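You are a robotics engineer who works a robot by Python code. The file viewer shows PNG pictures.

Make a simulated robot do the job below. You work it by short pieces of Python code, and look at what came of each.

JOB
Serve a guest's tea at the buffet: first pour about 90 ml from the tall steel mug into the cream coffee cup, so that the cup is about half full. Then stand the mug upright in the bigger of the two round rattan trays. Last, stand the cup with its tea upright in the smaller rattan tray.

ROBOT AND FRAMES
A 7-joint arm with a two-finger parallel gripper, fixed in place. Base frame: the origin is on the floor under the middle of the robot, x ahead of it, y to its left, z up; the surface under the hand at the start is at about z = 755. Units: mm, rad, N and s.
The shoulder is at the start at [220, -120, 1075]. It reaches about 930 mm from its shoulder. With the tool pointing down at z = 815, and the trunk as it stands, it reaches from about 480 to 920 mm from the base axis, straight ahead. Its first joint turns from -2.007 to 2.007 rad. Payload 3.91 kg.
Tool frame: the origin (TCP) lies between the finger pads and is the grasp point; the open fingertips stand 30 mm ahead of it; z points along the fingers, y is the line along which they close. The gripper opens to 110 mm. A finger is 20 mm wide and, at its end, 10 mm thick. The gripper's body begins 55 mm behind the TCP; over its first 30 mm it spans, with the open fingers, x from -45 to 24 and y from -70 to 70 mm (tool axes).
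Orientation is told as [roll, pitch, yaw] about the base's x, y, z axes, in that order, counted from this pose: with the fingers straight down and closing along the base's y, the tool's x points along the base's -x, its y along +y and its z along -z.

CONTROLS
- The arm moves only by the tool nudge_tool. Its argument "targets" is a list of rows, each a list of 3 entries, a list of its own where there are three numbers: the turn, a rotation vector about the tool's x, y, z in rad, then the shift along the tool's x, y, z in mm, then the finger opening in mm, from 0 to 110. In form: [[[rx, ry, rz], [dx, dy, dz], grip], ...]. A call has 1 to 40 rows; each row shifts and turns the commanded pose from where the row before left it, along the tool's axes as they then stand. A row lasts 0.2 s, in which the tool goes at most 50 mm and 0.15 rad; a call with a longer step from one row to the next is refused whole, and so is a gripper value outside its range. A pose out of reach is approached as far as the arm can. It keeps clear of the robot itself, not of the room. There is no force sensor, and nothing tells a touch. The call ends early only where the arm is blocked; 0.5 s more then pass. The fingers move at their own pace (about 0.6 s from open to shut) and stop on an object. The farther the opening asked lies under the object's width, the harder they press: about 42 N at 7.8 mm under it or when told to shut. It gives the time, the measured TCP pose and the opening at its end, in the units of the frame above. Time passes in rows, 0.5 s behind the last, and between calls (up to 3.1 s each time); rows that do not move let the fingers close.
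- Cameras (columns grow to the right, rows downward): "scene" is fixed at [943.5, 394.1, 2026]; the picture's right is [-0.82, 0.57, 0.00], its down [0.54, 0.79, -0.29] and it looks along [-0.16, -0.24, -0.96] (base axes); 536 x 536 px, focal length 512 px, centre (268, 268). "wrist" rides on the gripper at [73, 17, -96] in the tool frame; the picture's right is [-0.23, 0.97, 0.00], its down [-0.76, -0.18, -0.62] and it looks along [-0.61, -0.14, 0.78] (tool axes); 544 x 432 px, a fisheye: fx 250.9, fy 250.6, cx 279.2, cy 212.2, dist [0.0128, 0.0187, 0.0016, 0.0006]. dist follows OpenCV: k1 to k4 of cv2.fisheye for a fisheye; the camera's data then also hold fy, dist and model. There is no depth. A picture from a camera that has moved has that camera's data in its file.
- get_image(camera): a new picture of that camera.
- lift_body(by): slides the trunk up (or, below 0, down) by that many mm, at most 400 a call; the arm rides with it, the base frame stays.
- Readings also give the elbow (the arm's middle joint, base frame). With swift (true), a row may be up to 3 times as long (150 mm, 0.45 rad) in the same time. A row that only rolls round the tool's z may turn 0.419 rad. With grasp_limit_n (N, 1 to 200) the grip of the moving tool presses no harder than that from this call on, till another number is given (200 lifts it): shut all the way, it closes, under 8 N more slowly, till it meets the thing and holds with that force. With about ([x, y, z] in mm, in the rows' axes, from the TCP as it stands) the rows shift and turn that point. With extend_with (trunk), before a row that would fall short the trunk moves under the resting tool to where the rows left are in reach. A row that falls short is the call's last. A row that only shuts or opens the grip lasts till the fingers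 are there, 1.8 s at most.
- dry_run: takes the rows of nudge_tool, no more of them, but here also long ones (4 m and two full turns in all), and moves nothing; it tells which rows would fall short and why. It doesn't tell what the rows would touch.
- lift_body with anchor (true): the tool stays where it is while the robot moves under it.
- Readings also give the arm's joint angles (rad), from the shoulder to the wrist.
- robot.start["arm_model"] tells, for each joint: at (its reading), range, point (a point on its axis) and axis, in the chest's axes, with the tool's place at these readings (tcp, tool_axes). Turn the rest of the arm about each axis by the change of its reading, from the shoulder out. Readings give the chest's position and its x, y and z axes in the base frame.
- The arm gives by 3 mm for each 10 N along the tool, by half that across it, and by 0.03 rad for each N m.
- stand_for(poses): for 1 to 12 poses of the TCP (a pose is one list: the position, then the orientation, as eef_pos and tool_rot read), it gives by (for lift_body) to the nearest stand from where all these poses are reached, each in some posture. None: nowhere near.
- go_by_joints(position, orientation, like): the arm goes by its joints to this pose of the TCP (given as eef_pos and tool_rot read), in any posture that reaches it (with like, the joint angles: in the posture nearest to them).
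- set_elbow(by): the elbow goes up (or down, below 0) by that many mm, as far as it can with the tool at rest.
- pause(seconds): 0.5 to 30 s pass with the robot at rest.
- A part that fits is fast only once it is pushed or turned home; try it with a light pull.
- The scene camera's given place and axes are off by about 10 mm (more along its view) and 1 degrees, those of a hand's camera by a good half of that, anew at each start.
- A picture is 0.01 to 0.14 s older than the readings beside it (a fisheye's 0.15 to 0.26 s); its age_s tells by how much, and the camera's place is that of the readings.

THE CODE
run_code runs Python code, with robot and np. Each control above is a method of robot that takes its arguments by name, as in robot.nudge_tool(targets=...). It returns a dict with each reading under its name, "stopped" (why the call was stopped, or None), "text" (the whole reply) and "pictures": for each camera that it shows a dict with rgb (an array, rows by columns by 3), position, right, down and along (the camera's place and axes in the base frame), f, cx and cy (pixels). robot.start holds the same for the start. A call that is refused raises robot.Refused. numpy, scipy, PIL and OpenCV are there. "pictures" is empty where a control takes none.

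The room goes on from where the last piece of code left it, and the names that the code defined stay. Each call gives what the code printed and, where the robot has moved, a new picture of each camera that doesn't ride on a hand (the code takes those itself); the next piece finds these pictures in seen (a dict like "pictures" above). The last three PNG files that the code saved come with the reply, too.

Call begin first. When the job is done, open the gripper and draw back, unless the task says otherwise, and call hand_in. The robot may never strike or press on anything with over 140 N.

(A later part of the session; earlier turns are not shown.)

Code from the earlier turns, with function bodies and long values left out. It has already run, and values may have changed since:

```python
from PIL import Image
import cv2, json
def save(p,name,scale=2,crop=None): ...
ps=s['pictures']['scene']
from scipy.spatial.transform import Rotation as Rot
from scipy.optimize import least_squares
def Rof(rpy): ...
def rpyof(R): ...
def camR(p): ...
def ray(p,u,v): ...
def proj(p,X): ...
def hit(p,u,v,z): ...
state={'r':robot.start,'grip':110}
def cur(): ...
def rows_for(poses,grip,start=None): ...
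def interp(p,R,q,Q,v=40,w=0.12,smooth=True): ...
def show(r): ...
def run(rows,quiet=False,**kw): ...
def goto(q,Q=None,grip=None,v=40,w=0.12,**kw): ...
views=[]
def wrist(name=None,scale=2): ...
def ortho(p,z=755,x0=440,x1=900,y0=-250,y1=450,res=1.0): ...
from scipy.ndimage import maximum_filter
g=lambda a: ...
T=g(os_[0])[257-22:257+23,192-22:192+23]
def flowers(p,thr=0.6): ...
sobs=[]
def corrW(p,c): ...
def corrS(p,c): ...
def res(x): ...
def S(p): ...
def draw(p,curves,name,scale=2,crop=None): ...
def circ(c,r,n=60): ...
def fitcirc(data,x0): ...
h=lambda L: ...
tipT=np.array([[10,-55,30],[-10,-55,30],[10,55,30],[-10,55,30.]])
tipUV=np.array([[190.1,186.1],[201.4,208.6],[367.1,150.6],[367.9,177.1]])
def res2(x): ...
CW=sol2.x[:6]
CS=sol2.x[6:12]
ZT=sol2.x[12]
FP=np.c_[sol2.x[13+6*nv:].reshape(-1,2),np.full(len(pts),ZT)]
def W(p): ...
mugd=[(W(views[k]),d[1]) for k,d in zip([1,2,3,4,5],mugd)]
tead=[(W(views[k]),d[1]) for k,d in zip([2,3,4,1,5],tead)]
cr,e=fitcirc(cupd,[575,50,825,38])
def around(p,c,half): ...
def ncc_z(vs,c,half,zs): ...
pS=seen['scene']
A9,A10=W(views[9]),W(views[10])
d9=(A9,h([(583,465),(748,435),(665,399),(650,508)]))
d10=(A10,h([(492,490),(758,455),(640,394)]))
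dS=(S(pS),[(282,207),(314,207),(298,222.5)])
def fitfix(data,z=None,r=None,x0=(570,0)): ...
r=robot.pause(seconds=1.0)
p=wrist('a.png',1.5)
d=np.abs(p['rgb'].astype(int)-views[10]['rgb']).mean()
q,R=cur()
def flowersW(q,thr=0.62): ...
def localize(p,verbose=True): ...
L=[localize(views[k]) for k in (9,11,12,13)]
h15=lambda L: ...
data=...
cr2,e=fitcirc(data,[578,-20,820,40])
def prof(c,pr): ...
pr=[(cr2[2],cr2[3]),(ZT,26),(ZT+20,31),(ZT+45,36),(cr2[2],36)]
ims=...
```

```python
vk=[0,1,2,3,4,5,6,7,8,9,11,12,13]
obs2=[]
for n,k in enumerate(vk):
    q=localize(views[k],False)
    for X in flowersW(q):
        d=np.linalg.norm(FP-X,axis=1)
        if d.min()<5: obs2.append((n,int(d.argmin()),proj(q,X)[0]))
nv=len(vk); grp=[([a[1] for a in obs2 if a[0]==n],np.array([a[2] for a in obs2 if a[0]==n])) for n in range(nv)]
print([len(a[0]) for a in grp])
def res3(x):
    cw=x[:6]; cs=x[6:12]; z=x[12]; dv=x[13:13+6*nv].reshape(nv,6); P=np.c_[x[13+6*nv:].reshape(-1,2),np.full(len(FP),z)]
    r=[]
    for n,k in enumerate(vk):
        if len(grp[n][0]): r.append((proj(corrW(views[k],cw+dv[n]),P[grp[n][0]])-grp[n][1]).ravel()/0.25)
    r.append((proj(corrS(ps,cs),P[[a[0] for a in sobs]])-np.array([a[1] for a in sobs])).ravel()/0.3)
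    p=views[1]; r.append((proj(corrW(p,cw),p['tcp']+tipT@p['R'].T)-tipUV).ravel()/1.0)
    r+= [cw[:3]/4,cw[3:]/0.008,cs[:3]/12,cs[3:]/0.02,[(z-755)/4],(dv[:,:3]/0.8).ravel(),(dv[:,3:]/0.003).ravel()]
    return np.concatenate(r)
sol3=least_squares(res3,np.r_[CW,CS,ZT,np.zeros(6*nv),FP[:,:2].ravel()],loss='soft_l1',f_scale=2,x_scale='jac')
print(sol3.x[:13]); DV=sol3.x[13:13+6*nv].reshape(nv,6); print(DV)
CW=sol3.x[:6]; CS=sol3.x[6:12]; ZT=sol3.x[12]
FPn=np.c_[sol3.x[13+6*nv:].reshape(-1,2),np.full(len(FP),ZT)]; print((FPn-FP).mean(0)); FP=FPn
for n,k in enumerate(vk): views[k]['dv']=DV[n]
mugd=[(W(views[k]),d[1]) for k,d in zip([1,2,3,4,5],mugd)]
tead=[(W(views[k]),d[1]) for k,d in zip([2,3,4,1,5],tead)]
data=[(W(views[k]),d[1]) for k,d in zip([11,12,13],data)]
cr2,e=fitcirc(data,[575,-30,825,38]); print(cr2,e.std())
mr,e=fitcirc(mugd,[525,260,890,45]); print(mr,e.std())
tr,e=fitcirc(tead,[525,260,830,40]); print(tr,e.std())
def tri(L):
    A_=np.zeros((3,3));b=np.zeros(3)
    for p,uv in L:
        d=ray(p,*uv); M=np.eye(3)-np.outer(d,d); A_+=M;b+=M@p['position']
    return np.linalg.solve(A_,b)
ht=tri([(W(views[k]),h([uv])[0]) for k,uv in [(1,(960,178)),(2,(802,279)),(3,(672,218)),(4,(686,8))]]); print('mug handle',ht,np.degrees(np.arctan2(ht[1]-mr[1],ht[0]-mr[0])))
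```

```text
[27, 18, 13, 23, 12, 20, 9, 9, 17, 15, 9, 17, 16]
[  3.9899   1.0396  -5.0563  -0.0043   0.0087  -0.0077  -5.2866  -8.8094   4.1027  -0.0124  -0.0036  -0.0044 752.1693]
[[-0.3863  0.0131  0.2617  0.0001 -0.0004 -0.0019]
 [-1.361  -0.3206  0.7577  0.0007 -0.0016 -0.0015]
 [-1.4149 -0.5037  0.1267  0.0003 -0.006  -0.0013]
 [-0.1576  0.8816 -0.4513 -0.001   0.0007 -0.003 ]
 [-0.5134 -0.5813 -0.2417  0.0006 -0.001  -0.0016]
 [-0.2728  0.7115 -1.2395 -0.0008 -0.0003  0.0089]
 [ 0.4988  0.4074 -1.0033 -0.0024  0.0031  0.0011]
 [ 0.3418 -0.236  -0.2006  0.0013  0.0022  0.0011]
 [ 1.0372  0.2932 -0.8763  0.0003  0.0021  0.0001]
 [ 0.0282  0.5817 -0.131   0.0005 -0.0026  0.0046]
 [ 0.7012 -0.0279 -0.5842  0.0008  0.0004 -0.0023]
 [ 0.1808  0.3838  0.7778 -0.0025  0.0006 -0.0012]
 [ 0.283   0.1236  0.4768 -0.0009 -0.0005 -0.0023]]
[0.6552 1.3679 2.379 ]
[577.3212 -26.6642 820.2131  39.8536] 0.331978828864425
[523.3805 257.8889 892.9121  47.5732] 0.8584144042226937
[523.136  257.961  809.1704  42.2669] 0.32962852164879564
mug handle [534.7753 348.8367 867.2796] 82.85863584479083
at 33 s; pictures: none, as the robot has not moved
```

```python
am=robot.start['arm_model']; AT=np.array(am['at']); RG=np.array(am['range'])
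def fk(J,cz=1074.4):
    R=np.eye(3); t=np.zeros(3); P=[]
    for j in range(7):
        a=np.array(am['axis'][j]); a/=np.linalg.norm(a); p=np.array(am['point'][j]); P.append(R@p+t)
        Rj=Rot.from_rotvec(a*(J[j]-AT[j])).as_matrix(); t=t+R@(p-Rj@p); R=R@Rj
    c=np.array([220.8,0,cz])
    return R@np.array(am['tcp'])+t+c,R@np.array(am['tool_axes']).T,np.array(P)+c
print(fk(state['r']['joint angles'])[:2],cur())
def ik(q,Q,J0,cz=1074.4):
    def f(J):
        p,R,_=fk(J,cz); return np.r_[(p-q),200*Rot.from_matrix(R.T@Q).as_rotvec(),1.0*(J-J0),3*J[2]]
    s=least_squares(f,np.clip(J0,RG[:,0]+.01,RG[:,1]-.01),bounds=(RG[:,0],RG[:,1])); return s.x,np.linalg.norm(s.fun[:6])
Z=np.array([0,0,1.])
def Rside(al,phi,flip=True):
    a=np.array([np.cos(al),np.sin(al),0]); z=np.cos(phi)*a-np.sin(phi)*Z; y=np.cross(Z,a)*(-1 if flip else 1)
    return np.c_[np.cross(y,z),y,z]
rad=np.radians
PHI=rad(30); HM=mr[2]-ZT; DG=38; SOFF=14
def mugtool(base,al,th=0):
    # tool pose for mug with bottom centre at base (upright), approach az al
    Q=Rside(al,PHI); return np.array(base)+Z*(HM-DG)-SOFF*Q[:,2],Q
def pourpose(lip,al,th):
    a=np.array([np.cos(al),np.sin(al),0]); l=np.cross(Z,a); Q=Rside(al,PHI)
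    rel=47*l-DG*Z-SOFF*Q[:,2]; D=Rot.from_rotvec(a*th).as_matrix()
    return np.array(lip)+D@rel,D@Q
for cz in (1074,1200):
  for al in (40,50,60,70):
    q,Q=mugtool([mr[0],mr[1],ZT],rad(al))
    for J0 in ([-0.9,0.6,0,2.3,0,-0.9,-2.9],[-0.9,0.6,0,2.3,0,-0.9,2.9]):
        J,e=ik(q,Q,np.array(J0),cz); print(cz,al,J.round(2),round(e,1))
  for al in (10,25,40,55):
    for th in (0,40,75):
        q,Q=pourpose([577,-15,845 if th>50 else 920],rad(al),rad(th)); J,e=ik(q,Q,np.array([0,0.6,0,2.3,0,-0.9,-2.5]),cz); print(' pour',cz,al,th,J.round(2),round(e,1))
  for al in (30,40,50,60):
    q,Q=mugtool([860,390,ZT+7],rad(al)); J,e=ik(q,Q,np.array([-0.7,0.9,0,1.3,0,-0.3,-2.9]),cz); print(' tray',cz,al,J.round(2),round(e,1))
```

```text
(array([ 585.6453, -109.2186,  901.2357]), array([[-0.1188, -0.9928,  0.0179],
       [-0.9878,  0.12  ,  0.0994],
       [-0.1009, -0.0059, -0.9949]])) (array([ 586. , -110.5,  900.3]), array([[-0.1189, -0.9928,  0.014 ],
       [-0.9878,  0.1197,  0.0999],
       [-0.1008, -0.002 , -0.9949]]))
1074 40 [-1.13  0.83 -0.12  2.44  0.28 -1.14 -3.  ] 0.0
1074 40 [-0.8   0.85  0.23  2.44  0.32 -1.23  3.  ] 0.0
1074 50 [-1.06  0.84 -0.16  2.46  0.01 -1.19 -3.  ] 0.0
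1074 50 [-0.74  0.84  0.18  2.46  0.06 -1.2   3.  ] 0.0
1074 60 [-1.    0.84 -0.22  2.45 -0.26 -1.22 -3.  ] 0.0
1074 60 [-0.68  0.83  0.13  2.45 -0.22 -1.16  3.  ] 0.0
1074 70 [-0.94  0.85 -0.27  2.41 -0.52 -1.23 -3.  ] 0.0
1074 70 [-0.59  0.83  0.11  2.41 -0.48 -1.09  3.  ] 0.0
 pour 1074 10 0 [-0.86  0.79 -0.12  2.57  0.66 -1.12 -3.  ] 55.8
 pour 1074 10 40 [-0.12  0.76  0.04  2.57 -0.54 -1.3  -2.42] 80.5
 pour 1074 10 75 [-0.    1.21  0.03  2.57 -0.79 -1.96 -2.25] 27.6
 pour 1074 25 0 [-0.47  0.75 -0.16  2.57 -0.24 -1.1  -3.  ] 81.7
 pour 1074 25 40 [ 0.07  0.76  0.02  2.57 -1.01 -1.28 -2.46] 62.3
 pour 1074 25 75 [ 0.18  1.11  0.04  2.57 -1.12 -1.66 -2.29] 8.9
 pour 1074 40 0 [-0.38  0.89 -0.44  2.57 -0.9  -1.48 -3.  ] 66.4
 pour 1074 40 40 [ 0.17  0.73  0.01  2.57 -1.29 -1.23 -2.48] 36.3
 pour 1074 40 75 [ 0.25  1.04  0.01  2.49 -1.41 -1.49 -2.18] 0.0
 pour 1074 55 0 [-0.58  1.05 -0.79  2.57 -1.11 -1.79 -3.  ] 39.8
 pour 1074 55 40 [ 0.21  0.7  -0.01  2.57 -1.51 -1.19 -2.49] 6.1
 pour 1074 55 75 [ 0.25  1.01 -0.03  2.35 -1.7  -1.43 -2.02] 0.0
 tray 1074 30 [-0.88  1.2  -0.31  1.19  0.24 -0.24 -3.  ] 0.0
 tray 1074 40 [-0.68  1.17 -0.03  1.2  -0.14 -0.28 -3.  ] 0.0
 tray 1074 50 [-0.58  1.18  0.07  1.17 -0.72 -0.31 -2.64] 0.0
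 tray 1074 60 [-0.57  1.21 -0.02  1.1  -1.2  -0.45 -2.21] 0.0
1200 40 [-1.05  1.22 -0.03  2.25  0.29 -1.34 -3.  ] 0.0
1200 40 [-0.78  1.24  0.22  2.25  0.24 -1.42  3.  ] 0.0
1200 50 [-1.03  1.23 -0.11  2.26  0.05 -1.38 -3.  ] 0.0
1200 50 [-0.76  1.23  0.13  2.26  0.01 -1.39  3.  ] 0.0
1200 60 [-1.01  1.24 -0.19  2.25 -0.18 -1.41 -3.  ] 0.0
1200 60 [-0.74  1.22  0.05  2.25 -0.23 -1.35  3.  ] 0.0
1200 70 [-0.99  1.25 -0.28  2.22 -0.41 -1.43 -3.  ] 0.0
1200 70 [-0.7   1.21  0.    2.22 -0.47 -1.3   2.99] 0.0
 pour 1200 10 0 [-0.62  1.25  0.01  2.54  0.39 -1.64 -2.88] 0.0
 pour 1200 10 40 [-0.27  1.27  0.04  2.57 -0.23 -1.87 -2.57] 11.4
 pour 1200 10 75 [ 0.02  1.52  0.06  2.37 -0.75 -1.98 -2.34] 0.0
 pour 1200 25 0 [-0.55  1.32 -0.11  2.57  0.01 -1.79 -3.  ] 5.2
 pour 1200 25 40 [-0.05  1.24  0.01  2.57 -0.68 -1.69 -2.81] 6.3
 pour 1200 25 75 [ 0.17  1.47  0.03  2.32 -1.11 -1.71 -2.39] 0.0
 pour 1200 40 0 [-0.61  1.39 -0.37  2.57 -0.33 -1.9  -3.  ] 2.5
 pour 1200 40 40 [ 0.12  1.18  0.    2.52 -1.03 -1.43 -2.89] 0.0
 pour 1200 40 75 [ 0.23  1.41 -0.01  2.23 -1.4  -1.53 -2.29] 0.0
 pour 1200 55 0 [-0.69  1.48 -0.6   2.52 -0.61 -2.01 -3.  ] 3.5
 pour 1200 55 40 [ 0.2   1.13 -0.02  2.42 -1.37 -1.24 -2.8 ] 0.0
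 pour 1200 55 75 [ 0.22  1.37 -0.05  2.11 -1.66 -1.45 -2.14] 0.0
 tray 1200 30 [-0.87  1.49 -0.33  0.98  0.32 -0.3  -3.  ] 0.1
 tray 1200 40 [-0.69  1.45 -0.05  1.   -0.11 -0.36 -3.  ] 0.0
 tray 1200 50 [-0.6   1.47  0.03  0.96 -0.63 -0.38 -2.71] 0.0
 tray 1200 60 [-0.58  1.5  -0.03  0.87 -1.08 -0.48 -2.33] 0.0
at 33 s; pictures: none, as the robot has not moved
```

```python
from scipy.spatial import cKDTree
chh=tri([(W(views[12]),h15([(546,231)])[0]),(W(views[13]),h([(744,405)])[0])]); print('cup handle tip',chh,np.degrees(np.arctan2(chh[1]-cr2[1],chh[0]-cr2[0])),np.hypot(*(chh[:2]-cr2[:2])))
def box(x,y,z,s=3):
    G=np.stack(np.meshgrid(*[np.linspace(a,b,max(2,int((b-a)/s)+1)) for a,b in (x,y,z)],indexing='ij'),-1); m=np.ones(G.shape[:3],bool); m[1:-1,1:-1,1:-1]=False; return G[m]
def handpts(gap):
    g2=gap/2
    return np.vstack([box((-10,10),(g2,g2+10),(0,30)),box((-10,10),(-g2-10,-g2),(0,30)),box((-10,10),(g2,g2+17),(-55,0)),box((-10,10),(-g2-17,-g2),(-55,0)),box((-45,24),(-72,72),(-85,-55)),box((-48,30),(-80,80),(-130,-85),5),box((55,95),(-3,37),(-120,-85),5),box((-50,50),(-55,55),(-260,-130),8)])
def mugpts(haz):
    P=[circ([0,0,z],40.5+7.1*z/HM,90) for z in np.linspace(0,HM,48)]
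    hb=box((45,93),(-6,6),(40,128),4); hb=hb@Rot.from_euler('z',haz).as_matrix().T
    return np.vstack(P+[hb])
def cuppts(c,haz):
    P=[circ([c[0],c[1],ZT+z],26.8+13.2*z/68,90) for z in np.linspace(0,68,24)]+[circ([c[0],c[1],ZT+68],36,90)]
    hb=box((35,69),(-4,4),(18,chh[2]-ZT+4),2)@Rot.from_euler('z',haz).as_matrix().T+[c[0],c[1],ZT]
    return np.vstack(P+[hb])
CHAZ=np.arctan2(chh[1]-cr2[1],chh[0]-cr2[0]); ct=cKDTree(cuppts(cr2,CHAZ))
ALG=rad(70)
qg,Qg=mugtool([mr[0],mr[1],ZT],ALG)
mugT=(mugpts(rad(83))+[mr[0],mr[1],ZT]-qg)@Qg
HP=handpts(92)
for al in (20,35,50,65,80,100):
    a=np.array([np.cos(rad(al)),np.sin(rad(al)),0]); d=np.cross(a,Z); out=[]
    for th in (55,62,68,75):
        q,Q=pourpose(np.r_[cr2[:2],cr2[2]+28]-14*d,rad(al),rad(th))
        out.append((th,round(ct.query(q+mugT@Q.T)[0].min()),round(ct.query(q+HP@Q.T)[0].min())))
    print(al,out)
for cz in (1150,1250,1330):
    J,e=ik(qg,Qg,np.array([-0.8,1.0,0,2.2,2.6,1.2,0]),cz); print(cz,'grasp',J.round(2),round(e,1))
    q=qg-100*Qg[:,2]; J,e=ik(q,Qg,np.array([-0.8,1.0,0,2.2,2.6,1.2,0]),cz); print(cz,'pre',J.round(2),round(e,1))
    for al in (35,50):
        for th in (0,40,75):
            q,Q=pourpose([567,-17,848 if th>50 else 940 if th<10 else 880],rad(al),rad(th)); J,e=ik(q,Q,np.array([0,1.0,0,2.3,2.0,1.3,0.5]),cz); print('  pour',al,th,J.round(2),round(e,1))
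    q,Q=mugtool([840,380,ZT+7],rad(70)); J,e=ik(q,Q,np.array([-0.7,0.9,0,1.3,2,0.5,1]),cz); print('  tray',J.round(2),round(e,1))
r=robot.dry_run(targets=[[[0,0,0],[0,0,-100],110]]); print(r)
```

```text
cup handle tip [518.4473  -2.992  806.8171] 158.09573743885124 63.45476498681253
20 [(55, 9, 1), (62, 14, 1), (68, 17, 2), (75, 21, 5)]
35 [(55, 9, 1), (62, 14, 1), (68, 17, 2), (75, 21, 5)]
50 [(55, 6, 1), (62, 14, 0), (68, 17, 2), (75, 21, 5)]
65 [(55, 2, 0), (62, 10, 0), (68, 17, 2), (75, 21, 5)]
80 [(55, 3, 1), (62, 11, 1), (68, 17, 2), (75, 21, 5)]
100 [(55, 9, 1), (62, 14, 1), (68, 17, 2), (75, 21, 5)]
1150 grasp [-0.71  1.06 -0.02  2.31  2.67  1.26 -0.11] 0.0
1150 pre [-0.53  0.95 -0.03  2.57  2.51  1.36 -0.23] 3.9
  pour 35 0 [ 0.11  1.17  0.13  2.57  2.5   1.5  -0.43] 56.0
  pour 35 40 [0.1  1.19 0.01 2.57 2.18 1.51 0.24] 7.0
  pour 35 75 [0.24 1.29 0.01 2.41 1.82 1.57 0.8 ] 0.0
  pour 50 0 [ 0.17  1.06  0.03  2.57  2.17  1.31 -0.41] 35.6
  pour 50 40 [ 0.18  1.12 -0.03  2.5   1.88  1.31  0.28] 0.0
  pour 50 75 [ 0.25  1.24 -0.03  2.29  1.54  1.45  0.95] 0.0
  tray [-0.53  1.37 -0.02  1.02  1.83  0.62  0.88] 0.0
1250 grasp [-0.71  1.35 -0.02  2.11  2.68  1.34 -0.14] 0.0
1250 pre [-0.56  1.27 -0.04  2.39  2.55  1.49 -0.29] 0.0
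  pour 35 0 [-0.21  1.41 -0.01  2.53  2.78  1.79 -0.28] 0.0
  pour 35 40 [0.08 1.47 0.   2.36 2.22 1.57 0.19] 0.0
  pour 35 75 [0.24 1.56 0.01 2.15 1.82 1.57 0.78] 0.0
  pour 50 0 [-0.02  1.36 -0.06  2.49  2.38  1.59 -0.48] 0.0
  pour 50 40 [ 0.17  1.41 -0.03  2.28  1.91  1.35  0.22] 0.0
  pour 50 75 [ 0.24  1.51 -0.04  2.05  1.56  1.46  0.92] 0.0
  tray [-0.53  1.64 -0.02  0.73  1.81  0.61  0.91] 0.0
1330 grasp [-0.71  1.56 -0.01  1.91  2.69  1.34 -0.15] 0.0
1330 pre [-0.57  1.49 -0.04  2.2   2.56  1.52 -0.29] 0.0
  pour 35 0 [-0.2   1.61 -0.    2.32  2.78  1.78 -0.29] 0.0
  pour 35 40 [0.08 1.67 0.01 2.13 2.22 1.55 0.2 ] 0.0
  pour 35 75 [0.24 1.76 0.   1.91 1.82 1.56 0.83] 0.0
  pour 50 0 [-0.03  1.57 -0.06  2.28  2.4   1.6  -0.48] 0.0
  pour 50 40 [ 0.16  1.62 -0.03  2.06  1.91  1.35  0.23] 0.0
  pour 50 75 [ 0.23  1.71 -0.04  1.82  1.57  1.48  0.95] 0.0
  tray [-0.54  1.98 -0.05  0.21  1.6   0.57  1.21] 9.8
{'stopped': None, 'text': 'every row is in reach', 'every row is in reach': '', 'pictures': {}}
at 33 s; pictures: scene
```

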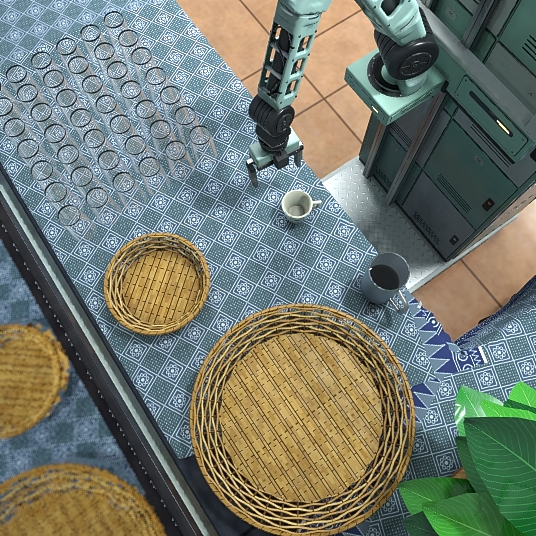

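```python
for phi,dg,so in ((22,60,13),(20,70,12),(20,80,12),(15,70,10),(15,80,10)):
    PHI=rad(phi);DG=dg;SOFF=so
    qg,Qg=mugtool([mr[0],mr[1],ZT],ALG)
    mugT=(mugpts(rad(83))+[mr[0],mr[1],ZT]-qg)@Qg
    print(phi,dg,so,'body-mug',round(cKDTree(mugT).query(HP[(HP[:,2]<=-55)])[0].min(),1))
    for al in (15,30,45,80,95,110):
        a=np.array([np.cos(rad(al)),np.sin(rad(al)),0]); d=np.cross(a,Z); out=[]
        for th in (55,62,68,75):
            q,Q=pourpose(np.r_[cr2[:2],cr2[2]+28]-14*d,rad(al),rad(th)); Hh=q+HP@Q.T; M=q+mugT@Q.T
            out.append((th,round(ct.query(M)[0].min()),round(ct.query(Hh)[0].min()),round(min(Hh[:,2].min(),M[:,2].min())-ZT)))
        print('  ',al,out)
```

```text
22 60 13 body-mug 7.2
   15 [(55, 9, 1, 21), (62, 14, 3, 35), (68, 17, 6, 40), (75, 21, 7, 47)]
   30 [(55, 9, 1, 21), (62, 14, 0, 35), (68, 17, 3, 40), (75, 21, 9, 47)]
   45 [(55, 9, 0, 21), (62, 14, 0, 35), (68, 17, 0, 40), (75, 21, 7, 47)]
   80 [(55, 3, 0, 21), (62, 11, 1, 35), (68, 17, 5, 40), (75, 21, 13, 47)]
   95 [(55, 9, 4, 21), (62, 14, 6, 35), (68, 17, 11, 40), (75, 21, 14, 47)]
   110 [(55, 9, 5, 21), (62, 14, 8, 35), (68, 17, 11, 40), (75, 21, 14, 47)]
20 70 12 body-mug 8.5
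   15 [(55, 9, 1, 21), (62, 14, 2, 28), (68, 17, 2, 35), (75, 21, 5, 43)]
   30 [(55, 9, 1, 21), (62, 14, 0, 28), (68, 17, 3, 35), (75, 21, 9, 43)]
   45 [(55, 9, 0, 21), (62, 14, 1, 28), (68, 17, 0, 35), (75, 21, 7, 43)]
   80 [(55, 3, 0, 21), (62, 11, 0, 28), (68, 17, 5, 35), (75, 21, 13, 43)]
   95 [(55, 9, 7, 21), (62, 14, 9, 28), (68, 17, 12, 35), (75, 21, 19, 43)]
   110 [(55, 9, 14, 21), (62, 14, 18, 28), (68, 17, 21, 35), (75, 21, 23, 43)]
20 80 12 body-mug 9.1
   15 [(55, 9, 1, 16), (62, 14, 1, 24), (68, 17, 1, 31), (75, 21, 4, 40)]
   30 [(55, 9, 1, 16), (62, 14, 0, 24), (68, 17, 3, 31), (75, 21, 10, 40)]
   45 [(55, 9, 1, 16), (62, 14, 1, 24), (68, 17, 0, 31), (75, 21, 7, 40)]
   80 [(55, 3, 1, 16), (62, 11, 6, 24), (68, 17, 10, 31), (75, 21, 17, 40)]
   95 [(55, 9, 11, 16), (62, 14, 16, 24), (68, 17, 20, 31), (75, 21, 25, 40)]
   110 [(55, 9, 23, 16), (62, 14, 25, 24), (68, 17, 27, 31), (75, 21, 29, 40)]
15 70 10 body-mug 10.6
   15 [(55, 9, 1, 16), (62, 14, 1, 24), (68, 17, 1, 31), (75, 21, 5, 40)]
   30 [(55, 9, 1, 16), (62, 14, 1, 24), (68, 17, 3, 31), (75, 21, 9, 40)]
   45 [(55, 9, 0, 16), (62, 14, 0, 24), (68, 17, 1, 31), (75, 21, 7, 40)]
   80 [(55, 3, 1, 16), (62, 11, 1, 24), (68, 17, 6, 31), (75, 21, 13, 40)]
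   95 [(55, 9, 5, 16), (62, 14, 7, 24), (68, 17, 11, 31), (75, 21, 17, 40)]
   110 [(55, 9, 16, 16), (62, 14, 20, 24), (68, 17, 23, 31), (75, 21, 25, 40)]
15 80 10 body-mug 11.1
   15 [(55, 9, 1, 11), (62, 14, 1, 19), (68, 17, 2, 27), (75, 21, 5, 38)]
   30 [(55, 9, 0, 11), (62, 14, 2, 19), (68, 17, 6, 27), (75, 21, 12, 38)]
   45 [(55, 9, 1, 11), (62, 14, 1, 19), (68, 17, 2, 27), (75, 21, 8, 38)]
   80 [(55, 3, 1, 11), (62, 11, 5, 19), (68, 17, 9, 27), (75, 21, 16, 38)]
   95 [(55, 9, 9, 11), (62, 14, 14, 19), (68, 17, 18, 27), (75, 21, 24, 38)]
   110 [(55, 9, 24, 11), (62, 14, 29, 19), (68, 17, 32, 27), (75, 21, 34, 38)]
at 33 s; pictures: none, as the robot has not moved
```

```python
A=W(views[6]); SS=S(ps)
GL=[]
for a_,s_ in [((96,152),(401,270)),((148,242),(350,299)),((203,330),(298,332)),((253,402),(246,364))]:
    X=tri([(A,h([a_])[0]),(SS,h([s_])[0])]); GL.append(X); print(X)
def pourpose(lip,al,th):
    # th>0 pours to the right, th<0 to the left; sg fixed globally
    a=np.array([np.cos(al),np.sin(al),0]); l=np.cross(Z,a); Q=Rside(al,PHI)
    rel=SG*47*l-DG*Z-SOFF*Q[:,2]; D=Rot.from_rotvec(a*th*SG).as_matrix()
    return np.array(lip)+D@rel,D@Q
gt=cKDTree(np.vstack([circ([X[0],X[1],z],26) for X in GL for z in np.linspace(ZT,X[2],12)]))
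PHI=rad(20);DG=72;SOFF=12
qg,Qg=mugtool([mr[0],mr[1],ZT],ALG); mugT=(mugpts(rad(83))+[mr[0],mr[1],ZT]-qg)@Qg
for SG,als in ((1,(-10,0,95,105)),(-1,(30,45,60,75,90))):
    for al in als:
        a=np.array([np.cos(rad(al)),np.sin(rad(al)),0]); d=SG*np.cross(a,Z); out=[]; print(SG,al)
        J=np.array([0,1.4,0,2.2,2.2,1.5,0.])
        for th in (0,30,55,62,68,75):
            lip=np.r_[cr2[:2],cr2[2]+{0:140,30:80}.get(th,28)]-{0:50,30:40}.get(th,14)*d
            q,Q=pourpose(lip,rad(al),rad(th)); Hh=q+HP@Q.T; M=q+mugT@Q.T
            J,e=ik(q,Q,J,1270)
            print('    ',(th,round(ct.query(M)[0].min()),round(ct.query(Hh)[0].min()),round(min(Hh[:,2].min(),M[:,2].min())-ZT),round(gt.query(np.vstack([Hh,M]))[0].min())),J.round(2),round(e))
```

```text
[ 680.5276 -319.9058  852.0556]
[ 756.5493 -325.8515  844.764 ]
[ 837.2792 -320.1026  850.1815]
[ 914.6293 -320.2004  849.1138]
1 -10
     (0, 17, 53, 67, 315) [ 0.51  2.29  0.94  2.13  2.62  2.01 -1.37] 0
     (30, 43, 25, 29, 319) [ 0.23  2.01  0.74  2.06  2.86  1.99 -0.4 ] 0
     (55, 9, 3, 21, 289) [0.14 1.95 0.55 2.02 2.8  2.01 0.21] 0
     (62, 14, 6, 28, 288) [0.19 1.96 0.56 2.04 2.71 2.01 0.27] 0
     (68, 17, 9, 34, 287) [0.22 1.97 0.56 2.05 2.64 2.01 0.32] 0
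     (75, 21, 13, 42, 286) [0.26 1.98 0.56 2.06 2.56 2.01 0.39] 0
1 0
     (0, 17, 53, 67, 321) [ 0.38  2.07  0.78  2.21  2.77  2.01 -1.13] 0
     (30, 43, 25, 29, 324) [ 0.14  1.9   0.59  2.14  2.86  1.96 -0.27] 0
     (55, 9, 1, 21, 292) [0.   1.85 0.39 2.08 2.82 2.01 0.39] 0
     (62, 14, 1, 28, 288) [0.06 1.86 0.4  2.09 2.72 2.01 0.43] 0
     (68, 17, 4, 34, 285) [0.11 1.87 0.41 2.1  2.64 2.01 0.47] 0
     (75, 21, 7, 42, 282) [0.15 1.88 0.41 2.11 2.55 2.01 0.53] 0
1 95
     (0, 9, 53, 67, 127) [ 0.27  1.42 -0.12  2.08  1.32  1.22 -0.4 ] 0
     (30, 34, 21, 29, 101) [ 0.29  1.5  -0.08  1.95  1.11  1.18  0.23] 0
     (55, 9, 7, 21, 50) [ 0.27  1.59 -0.05  1.75  0.96  1.3   0.8 ] 0
     (62, 14, 10, 28, 46) [ 0.3   1.58 -0.02  1.74  0.91  1.32  0.95] 0
     (68, 17, 14, 34, 44) [ 0.3   1.57 -0.01  1.74  0.88  1.35  1.07] 0
     (75, 21, 20, 42, 41) [ 0.3   1.57 -0.01  1.73  0.86  1.39  1.2 ] 0
1 105
     (0, 17, 53, 67, 96) [ 0.25  1.4  -0.13  1.98  1.12  1.22 -0.29] 0
     (30, 42, 25, 29, 57) [ 0.27  1.49 -0.08  1.85  0.92  1.21  0.33] 0
     (55, 9, 16, 21, 30) [ 0.25  1.58 -0.05  1.65  0.79  1.35  0.89] 0
     (62, 14, 20, 28, 31) [ 0.27  1.58 -0.02  1.64  0.74  1.37  1.04] 0
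     (68, 17, 22, 34, 30) [ 0.27  1.57 -0.01  1.64  0.72  1.4   1.16] 0
     (75, 21, 24, 42, 30) [ 0.27  1.57 -0.01  1.63  0.71  1.45  1.28] 0
-1 30
     (0, 17, 53, 67, 113) [ 0.31  1.46 -0.06  2.2   2.34  1.62 -0.35] 0
     (30, 43, 25, 29, 97) [ 0.28  1.57 -0.04  2.13  2.52  1.75 -0.85] 0
     (55, 9, 16, 21, 108) [ 0.19  1.7  -0.01  2.07  2.7   1.95 -1.24] 0
     (62, 14, 20, 28, 108) [ 0.17  1.7  -0.01  2.09  2.72  2.01 -1.35] 0
     (68, 17, 22, 34, 111) [ 0.26  1.7   0.05  2.1   2.64  2.01 -1.55] 0
     (75, 21, 24, 42, 117) [ 0.34  1.71  0.1   2.11  2.56  2.01 -1.77] 0
-1 45
     (0, 17, 53, 67, 83) [ 0.32  1.41 -0.07  2.07  2.08  1.44 -0.28] 0
     (30, 43, 25, 29, 77) [ 0.34  1.52 -0.03  2.01  2.24  1.53 -0.84] 0
     (55, 9, 16, 21, 114) [ 0.29  1.64 -0.02  1.98  2.36  1.73 -1.32] 0
     (62, 14, 20, 28, 123) [ 0.29  1.64 -0.01  2.    2.36  1.78 -1.45] 0
     (68, 17, 22, 34, 122) [ 0.29  1.64 -0.01  2.01  2.37  1.82 -1.55] 0
     (75, 21, 24, 42, 124) [ 0.28  1.64 -0.01  2.03  2.38  1.88 -1.68] 0
-1 60
     (0, 17, 53, 67, 66) [ 0.3   1.39 -0.07  1.92  1.82  1.33 -0.15] 0
     (30, 43, 25, 29, 71) [ 0.34  1.49 -0.03  1.87  1.98  1.38 -0.75] 0
     (55, 9, 16, 21, 100) [ 0.33  1.6  -0.01  1.87  2.08  1.54 -1.27] 0
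     (62, 14, 20, 28, 111) [ 0.33  1.6  -0.    1.89  2.09  1.58 -1.41] 0
     (68, 17, 22, 34, 119) [ 0.33  1.6  -0.    1.9   2.1   1.62 -1.52] 0
     (75, 21, 24, 42, 127) [ 0.33  1.6  -0.    1.92  2.1   1.68 -1.64] 0
-1 75
     (0, 17, 53, 67, 65) [ 0.24  1.4  -0.09  1.75  1.58  1.31 -0.01] 0
     (30, 43, 25, 29, 58) [ 0.3   1.49 -0.02  1.72  1.73  1.29 -0.61] 0
     (55, 9, 16, 21, 71) [ 0.32  1.58  0.    1.73  1.83  1.41 -1.16] 0
     (62, 14, 20, 28, 79) [ 0.32  1.58  0.    1.75  1.84  1.46 -1.29] 0
     (68, 17, 22, 34, 85) [ 0.33  1.57  0.    1.77  1.85  1.49 -1.4 ] 0
     (75, 21, 24, 42, 91) [ 0.33  1.57  0.    1.79  1.86  1.54 -1.53] 0
-1 90
     (0, 17, 53, 67, 75) [ 0.16  1.42 -0.1   1.59  1.37  1.34  0.12] 0
     (30, 43, 25, 29, 37) [ 0.24  1.5  -0.01  1.55  1.48  1.28 -0.46] 0
     (55, 9, 16, 21, 27) [ 0.28  1.59  0.01  1.58  1.58  1.36 -1.01] 0
     (62, 14, 20, 28, 32) [ 0.28  1.58  0.01  1.6   1.61  1.4  -1.14] 0
     (68, 17, 22, 34, 35) [ 0.28  1.57  0.01  1.62  1.62  1.44 -1.26] 0
     (75, 21, 24, 42, 38) [ 0.29  1.57  0.    1.64  1.63  1.48 -1.39] 0
at 33 s; pictures: none, as the robot has not moved
```

```python
SG=-1; ALG=rad(78)
goto([620,-20,1000],[0,0,0.8])
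r=robot.lift_body(by=170); state['r']=r; show(r)
cz=r['chest position'][2]
Qg=Rside(ALG,PHI); qhi=np.array([600,170,1120.])
J,e=ik(qhi,Qg,np.array([-0.3,1.0,0,2.2,2.3,1.3,0]),cz); print(J,e)
r=robot.go_by_joints(position=list(qhi),orientation=[float(x) for x in rpyof(Qg)],like=[float(x) for x in J]); state['r']=r; show(r)
robot.pause(seconds=0.5)
wrist('a.png')
```

```text
t 34.8 pos [619.7, -20.1, 999.0] rot [0.0, -0.001, 0.801] gap 110.0 J [-0.066, 0.316, 0.213, 2.08, -0.098, 0.752, -0.461] elb [371.9, -99.8, 1426.3] chestz 1074.4 stop None
t 37.4 pos [620.9, -18.7, 1169.6] rot [-0.001, -0.001, 0.802] gap 110.0 J [-0.072, 0.312, 0.208, 2.075, -0.093, 0.759, -0.468] elb [374.7, -103.2, 1592.7] chestz 1242.2 stop None
[-0.2945  0.6683 -0.0062  2.322   2.015   1.1565  0.1481] 0.003993575957335822
t 40.7 pos [601.0, 170.8, 1120.6] rot [-0.003, 1.226, -1.783] gap 110.0 J [-0.253, 0.672, 0.044, 2.325, 2.016, 1.133, 0.127] elb [478.8, -54.2, 1520.0] chestz 1244.8 stop None
at 41 s; pictures: scene, a.png
```

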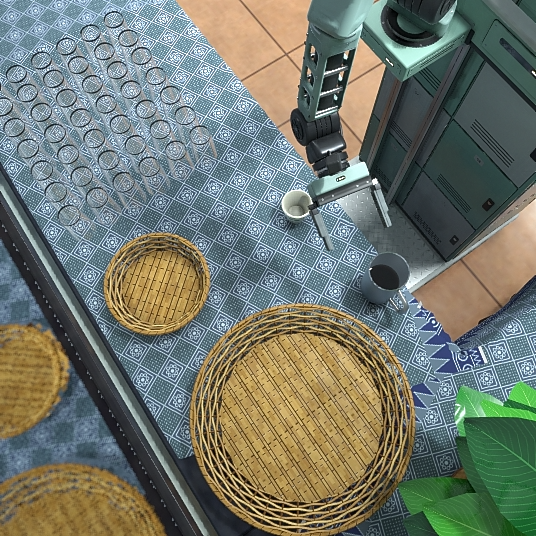

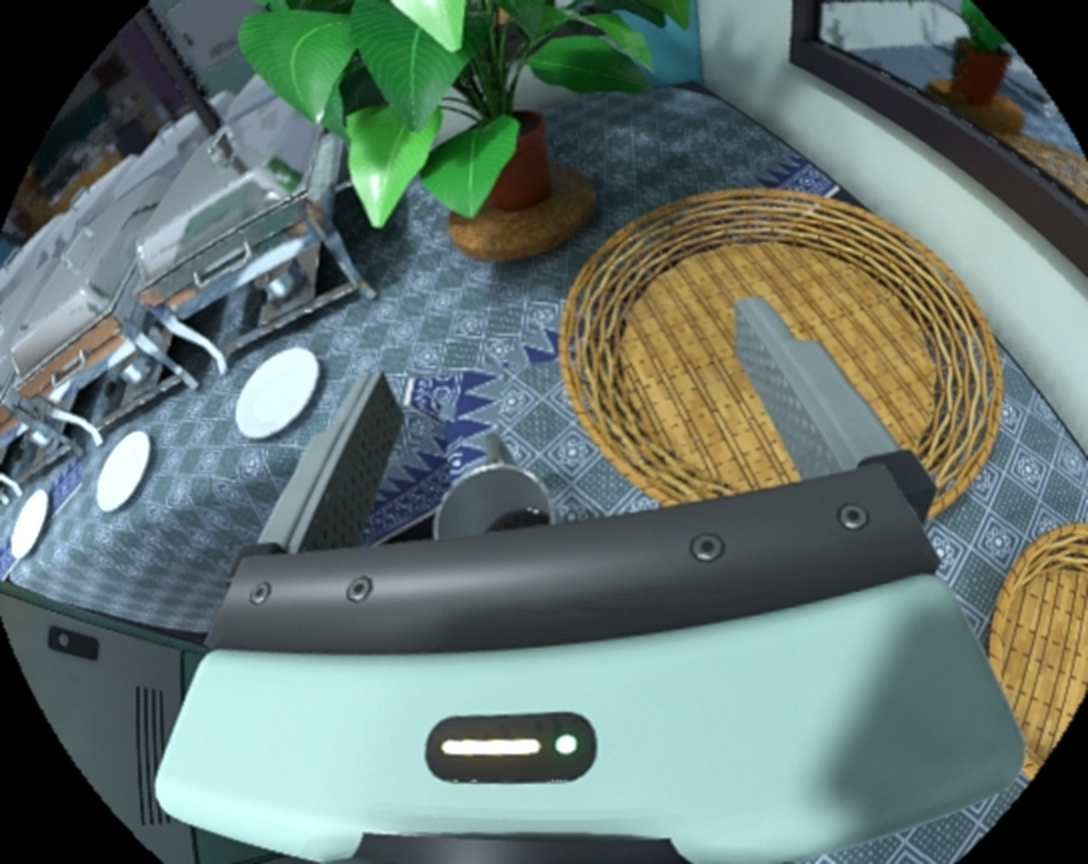

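```python
qg,Qg=mugtool([mr[0],mr[1],ZT],ALG)
ag=np.array([np.cos(ALG),np.sin(ALG),0])
ALP=rad(60); ap=np.array([np.cos(ALP),np.sin(ALP),0]); dp=SG*np.cross(ap,Z)
def lipat(th): 
    return np.r_[cr2[:2],cr2[2]+np.interp(th,[0,30,50,60,75],[170,100,45,30,26])]-np.interp(th,[0,30,55],[50,35,14])*dp
pre=qg-105*ag+25*Z
plan=[(pre+60*Z,Qg),(pre,Qg),(qg,Qg),(qg+110*Z,Qg)]+[pourpose(lipat(t),ALP,rad(t)) for t in (0,15,30,45,60,70,80,60,30,0)]+[mugtool([850,380,ZT+100],rad(65)),mugtool([850,380,ZT+7],rad(65))]
print(robot.dry_run(targets=rows_for(plan,110))['text'])
goto(pre+60*Z,Qg); goto(pre,Qg,v=25)
state['r']=robot.pause(seconds=0.6)
p=wrist(); 
draw(W(p),[circ(mr[:3],mr[3],120),circ([mr[0],mr[1],ZT],40.5),FP],'a.png',2.5);
```

```text
every row is in reach
t 43.4 pos [497.5, 143.5, 910.6] rot [-0.001, 1.225, -1.779] gap 110.0 J [-0.279, 1.332, 0.019, 2.318, 2.169, 1.475, -0.456] elb [586.3, -13.6, 1295.1] chestz 1240.9 stop None
t 44.8 pos [499.7, 141.2, 848.1] rot [0.006, 1.213, -1.772] gap 110.0 J [-0.281, 1.499, 0.017, 2.155, 2.173, 1.47, -0.463] elb [590.7, -12.9, 1232.7] chestz 1243.4 stop None
at 45 s; pictures: scene, a.png
```

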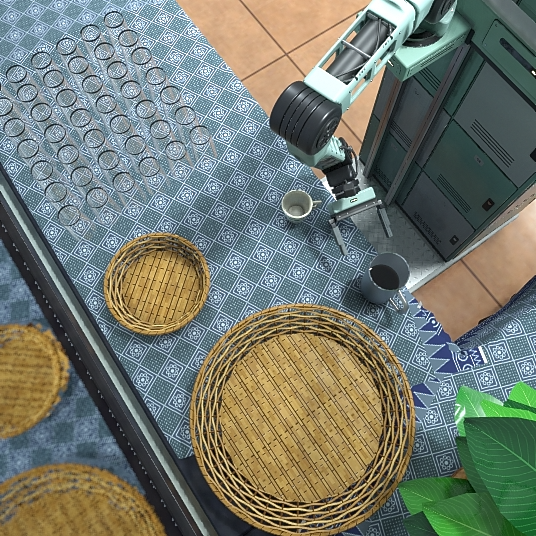

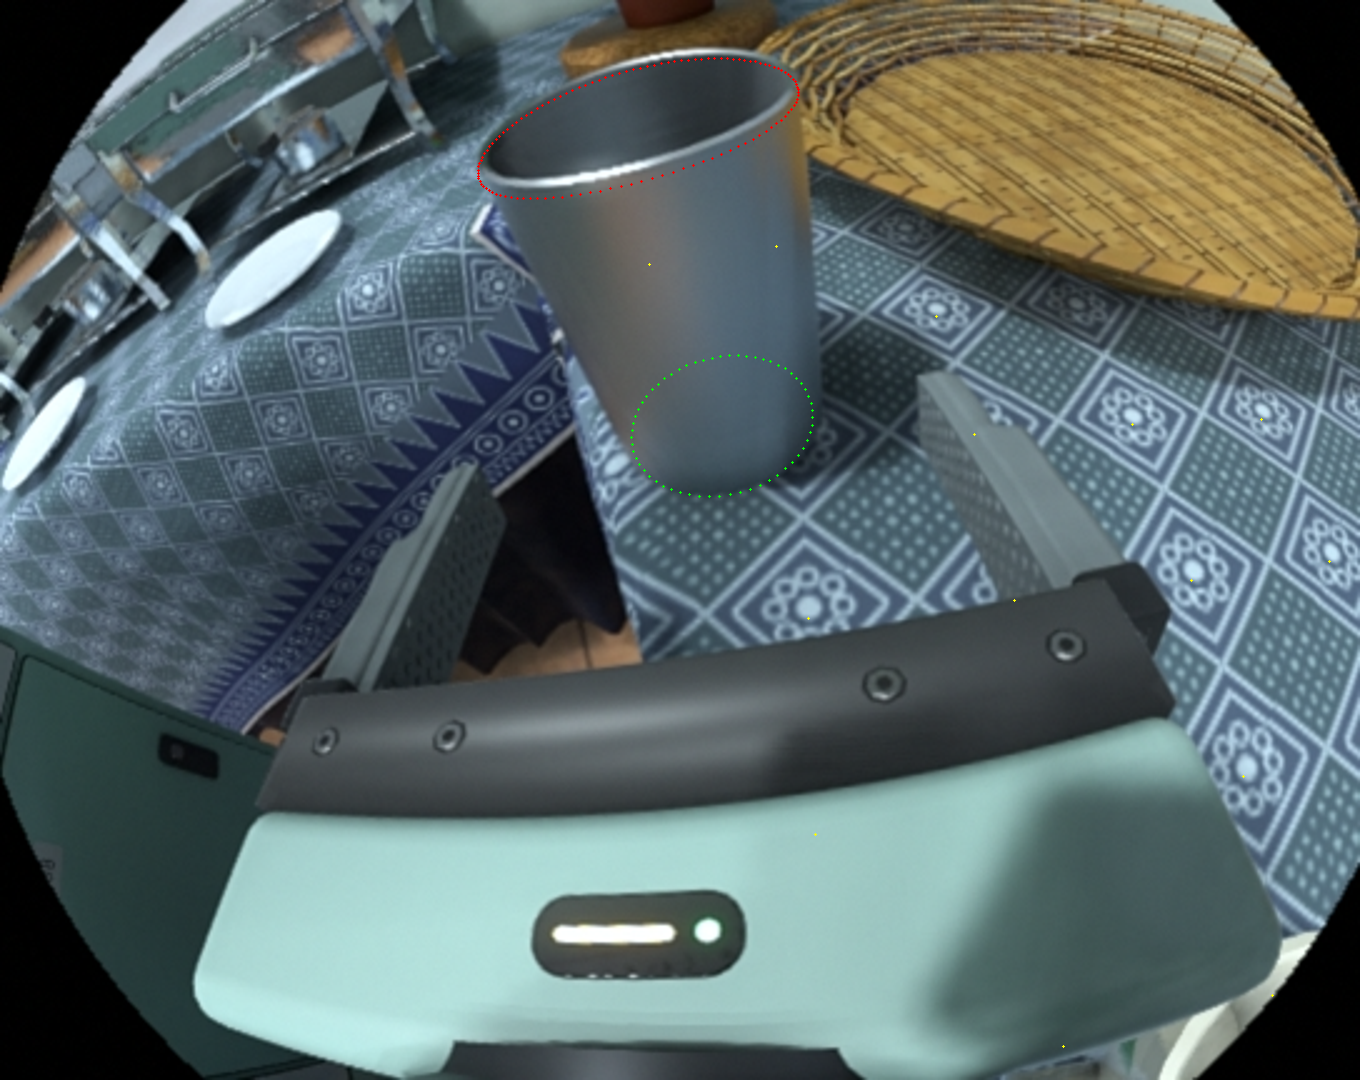

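```python
q=localize(p)
h25=lambda L: [((u-0.75)/2.5,(v-0.75)/2.5) for u,v in L]
print(fitfix([(q,h25([(478,165),(799,85),(700,47),(560,189)]))],None,mr[3],(523,258)))
mid=qg-50*ag+5*Z
goto(mid,Qg,v=20); state['r']=robot.pause(seconds=0.5); p=wrist()
draw(W(p),[circ(mr[:3],mr[3],120),circ([mr[0],mr[1],ZT],42),FP],'a.png',2)
```

```text
5 [-2.1511 -0.7502 -0.9816 -0.0011 -0.0037  0.003 ] 0.05456308766153484
(array([495.8473,  25.2968, 956.3376]), array([0., 0., 0., 0.]))
t 46.7 pos [509.7, 200.0, 830.6] rot [-0.013, 1.224, -1.798] gap 110.0 J [-0.349, 1.504, 0.11, 2.061, 2.274, 1.393, -0.415] elb [578.5, 15.4, 1220.3] chestz 1234.9 stop None
at 47 s; pictures: scene, a.png
```

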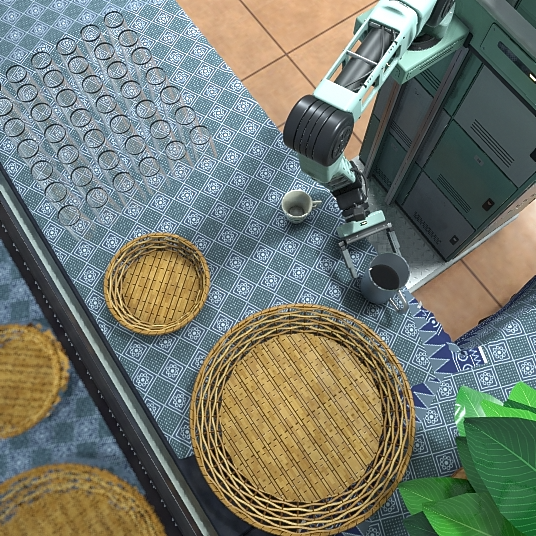

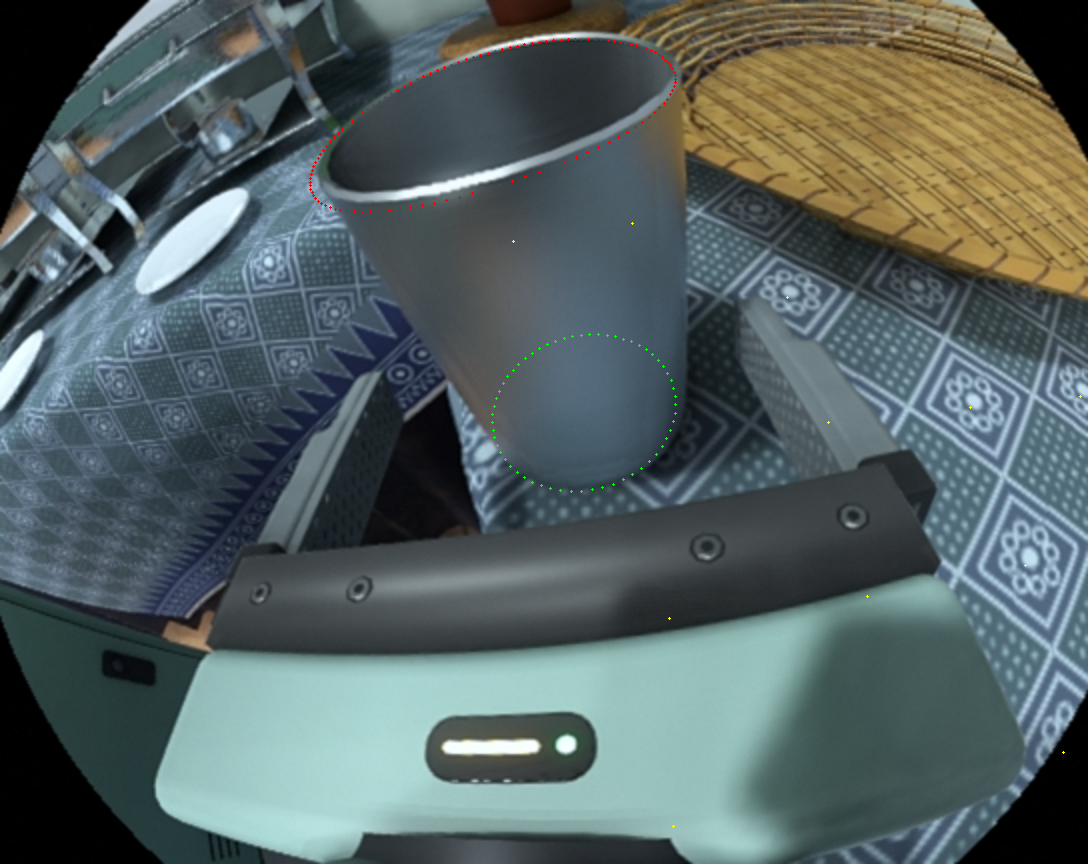

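```python
goto(qg+1.0*Qg[:,1]+Z*1,Qg,v=15); state['r']=robot.pause(seconds=0.5); p=wrist()
draw(W(p),[circ(mr[:3],mr[3],120),circ([mr[0],mr[1],ZT+HM-DG],45,120),FP],'a.png',2)
print(qg,rpyof(Qg)); show(state['r'])
```

```text
t 48.6 pos [523.3, 244.8, 825.4] rot [0.005, 1.224, -1.777] gap 110.0 J [-0.398, 1.501, 0.175, 1.97, 2.34, 1.302, -0.382] elb [574.8, 36.5, 1225.3] chestz 1234.9 stop None
[521.036  246.859  825.0164] [ 0.      1.2217 -1.7802]
t 49.1 pos [523.2, 244.6, 825.5] rot [0.007, 1.222, -1.778] gap 110.0 J [-0.398, 1.501, 0.175, 1.97, 2.34, 1.302, -0.382] elb [574.8, 36.5, 1225.3] chestz 1234.9 stop None
at 49 s; pictures: scene, a.png
```

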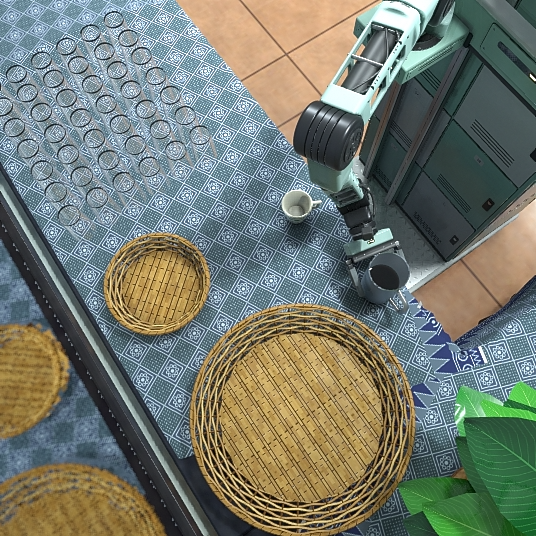

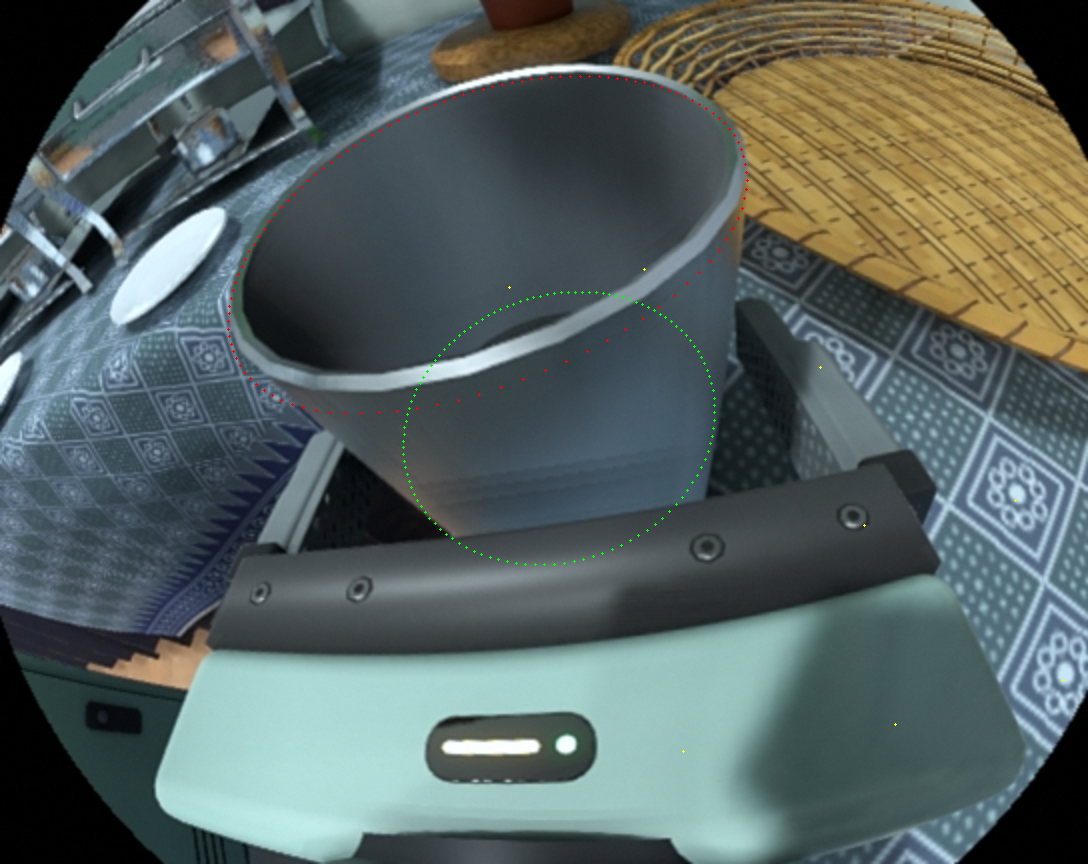

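```python
rimuv=h([(230,318),(260,372),(340,391),(430,383),(540,350),(640,300),(715,240),(745,170),(735,125),(680,82),(580,65),(460,85),(350,135),(270,215)])
x,e=fitfix([(W(p),rimuv)],None,mr[3],(523,258)); 
def f(x): return np.array([np.hypot(*(hit(W(p),u,v,x[2])[:2]-x[:2]))-47.6 for u,v in rimuv])
s_=least_squares(f,[523,258,893]); print(s_.x,s_.fun.round(1))
q,R=cur(); print('rim centre in tool',R.T@(s_.x-q)); G=np.r_[s_.x[:2],q[2]-4]; print('axis in tool',R.T@(G-q))
```

```text
[524.5869 259.3733 895.0045] [-0.4  0.3  0.1  0.3  0.3  0.3  0.4 -0.5 -0.6 -0.5 -0.1  0.3  1.9 -2.1]
rim centre in tool [70.3578 -1.6126 -9.911 ]
axis in tool [ 1.2794 -1.7885 15.2098]
at 49 s; pictures: none, as the robot has not moved
```

```python
rows=[[[0,0,0],[0,-0.9,1.0],110]]*2+[[[0,0,0],[0,0,0],gp] for gp in (104,99,95,91,87,83,78,70)]+[[[0,0,0],[0,0,0],70]]*3
run(rows); state['grip']=70
state['r']=robot.pause(seconds=0.5); show(state['r']); pg=wrist('a.png')
```

```text
t 52.2 pos [521.6, 249.1, 827.4] rot [-0.001, 1.223, -1.784] gap 92.7 J [-0.401, 1.503, 0.18, 1.967, 2.346, 1.297, -0.382] elb [569.7, 36.3, 1224.7] chestz 1234.9 stop None
t 52.7 pos [521.6, 249.1, 827.4] rot [-0.001, 1.223, -1.784] gap 92.7 J [-0.401, 1.503, 0.18, 1.967, 2.346, 1.297, -0.382] elb [569.7, 36.3, 1224.7] chestz 1234.9 stop None
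at 53 s; pictures: scene, a.png
```

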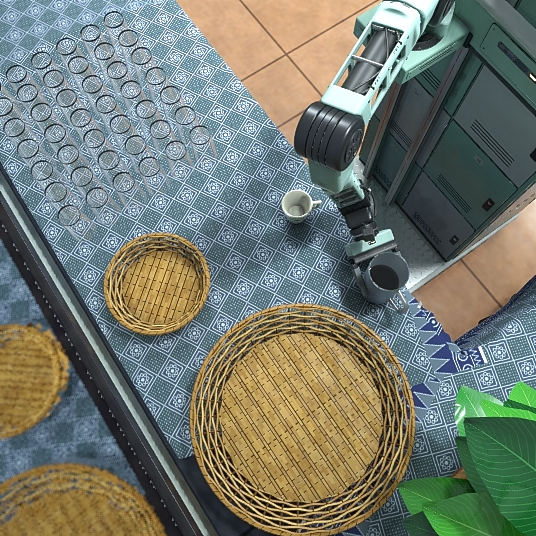

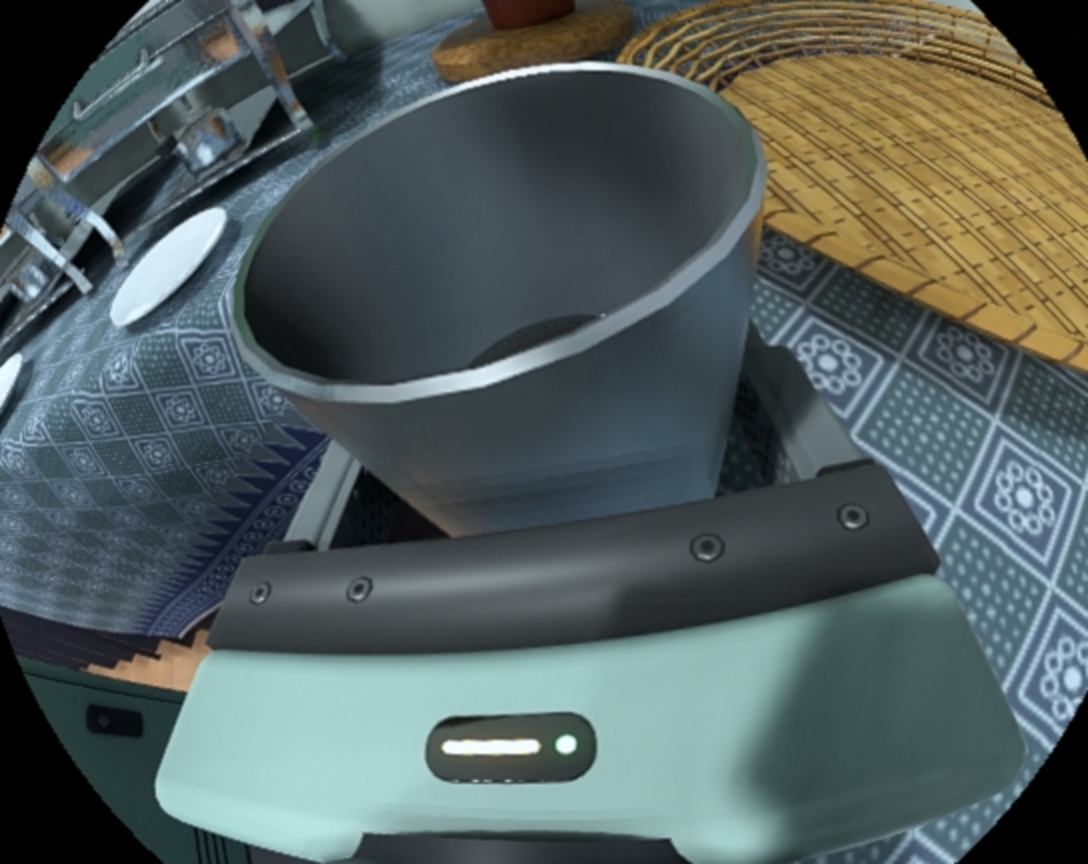

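```python
qG,RG_=cur()
goto(qG+Z*25,RG_,v=8); state['r']=robot.pause(seconds=0.6); p1=wrist()
goto(qG+Z*110,RG_,v=15); state['r']=robot.pause(seconds=0.6); p2=wrist('a.png')
Image.fromarray(np.dstack([g(pg['rgb']),g(p1['rgb']),g(p2['rgb'])]).astype(np.uint8)).resize((1088,864)).save('b.png')
```

```text
t 54.2 pos [520.5, 248.6, 851.3] rot [-0.004, 1.219, -1.787] gap 92.7 J [-0.391, 1.438, 0.188, 2.032, 2.353, 1.29, -0.387] elb [570.3, 31.0, 1248.0] chestz 1234.8 stop None
t 57.0 pos [522.5, 247.9, 936.1] rot [0.0, 1.224, -1.784] gap 92.7 J [-0.372, 1.213, 0.222, 2.218, 2.384, 1.262, -0.368] elb [560.7, 23.6, 1332.9] chestz 1235.5 stop None
at 58 s; pictures: scene, a.png, b.png
```

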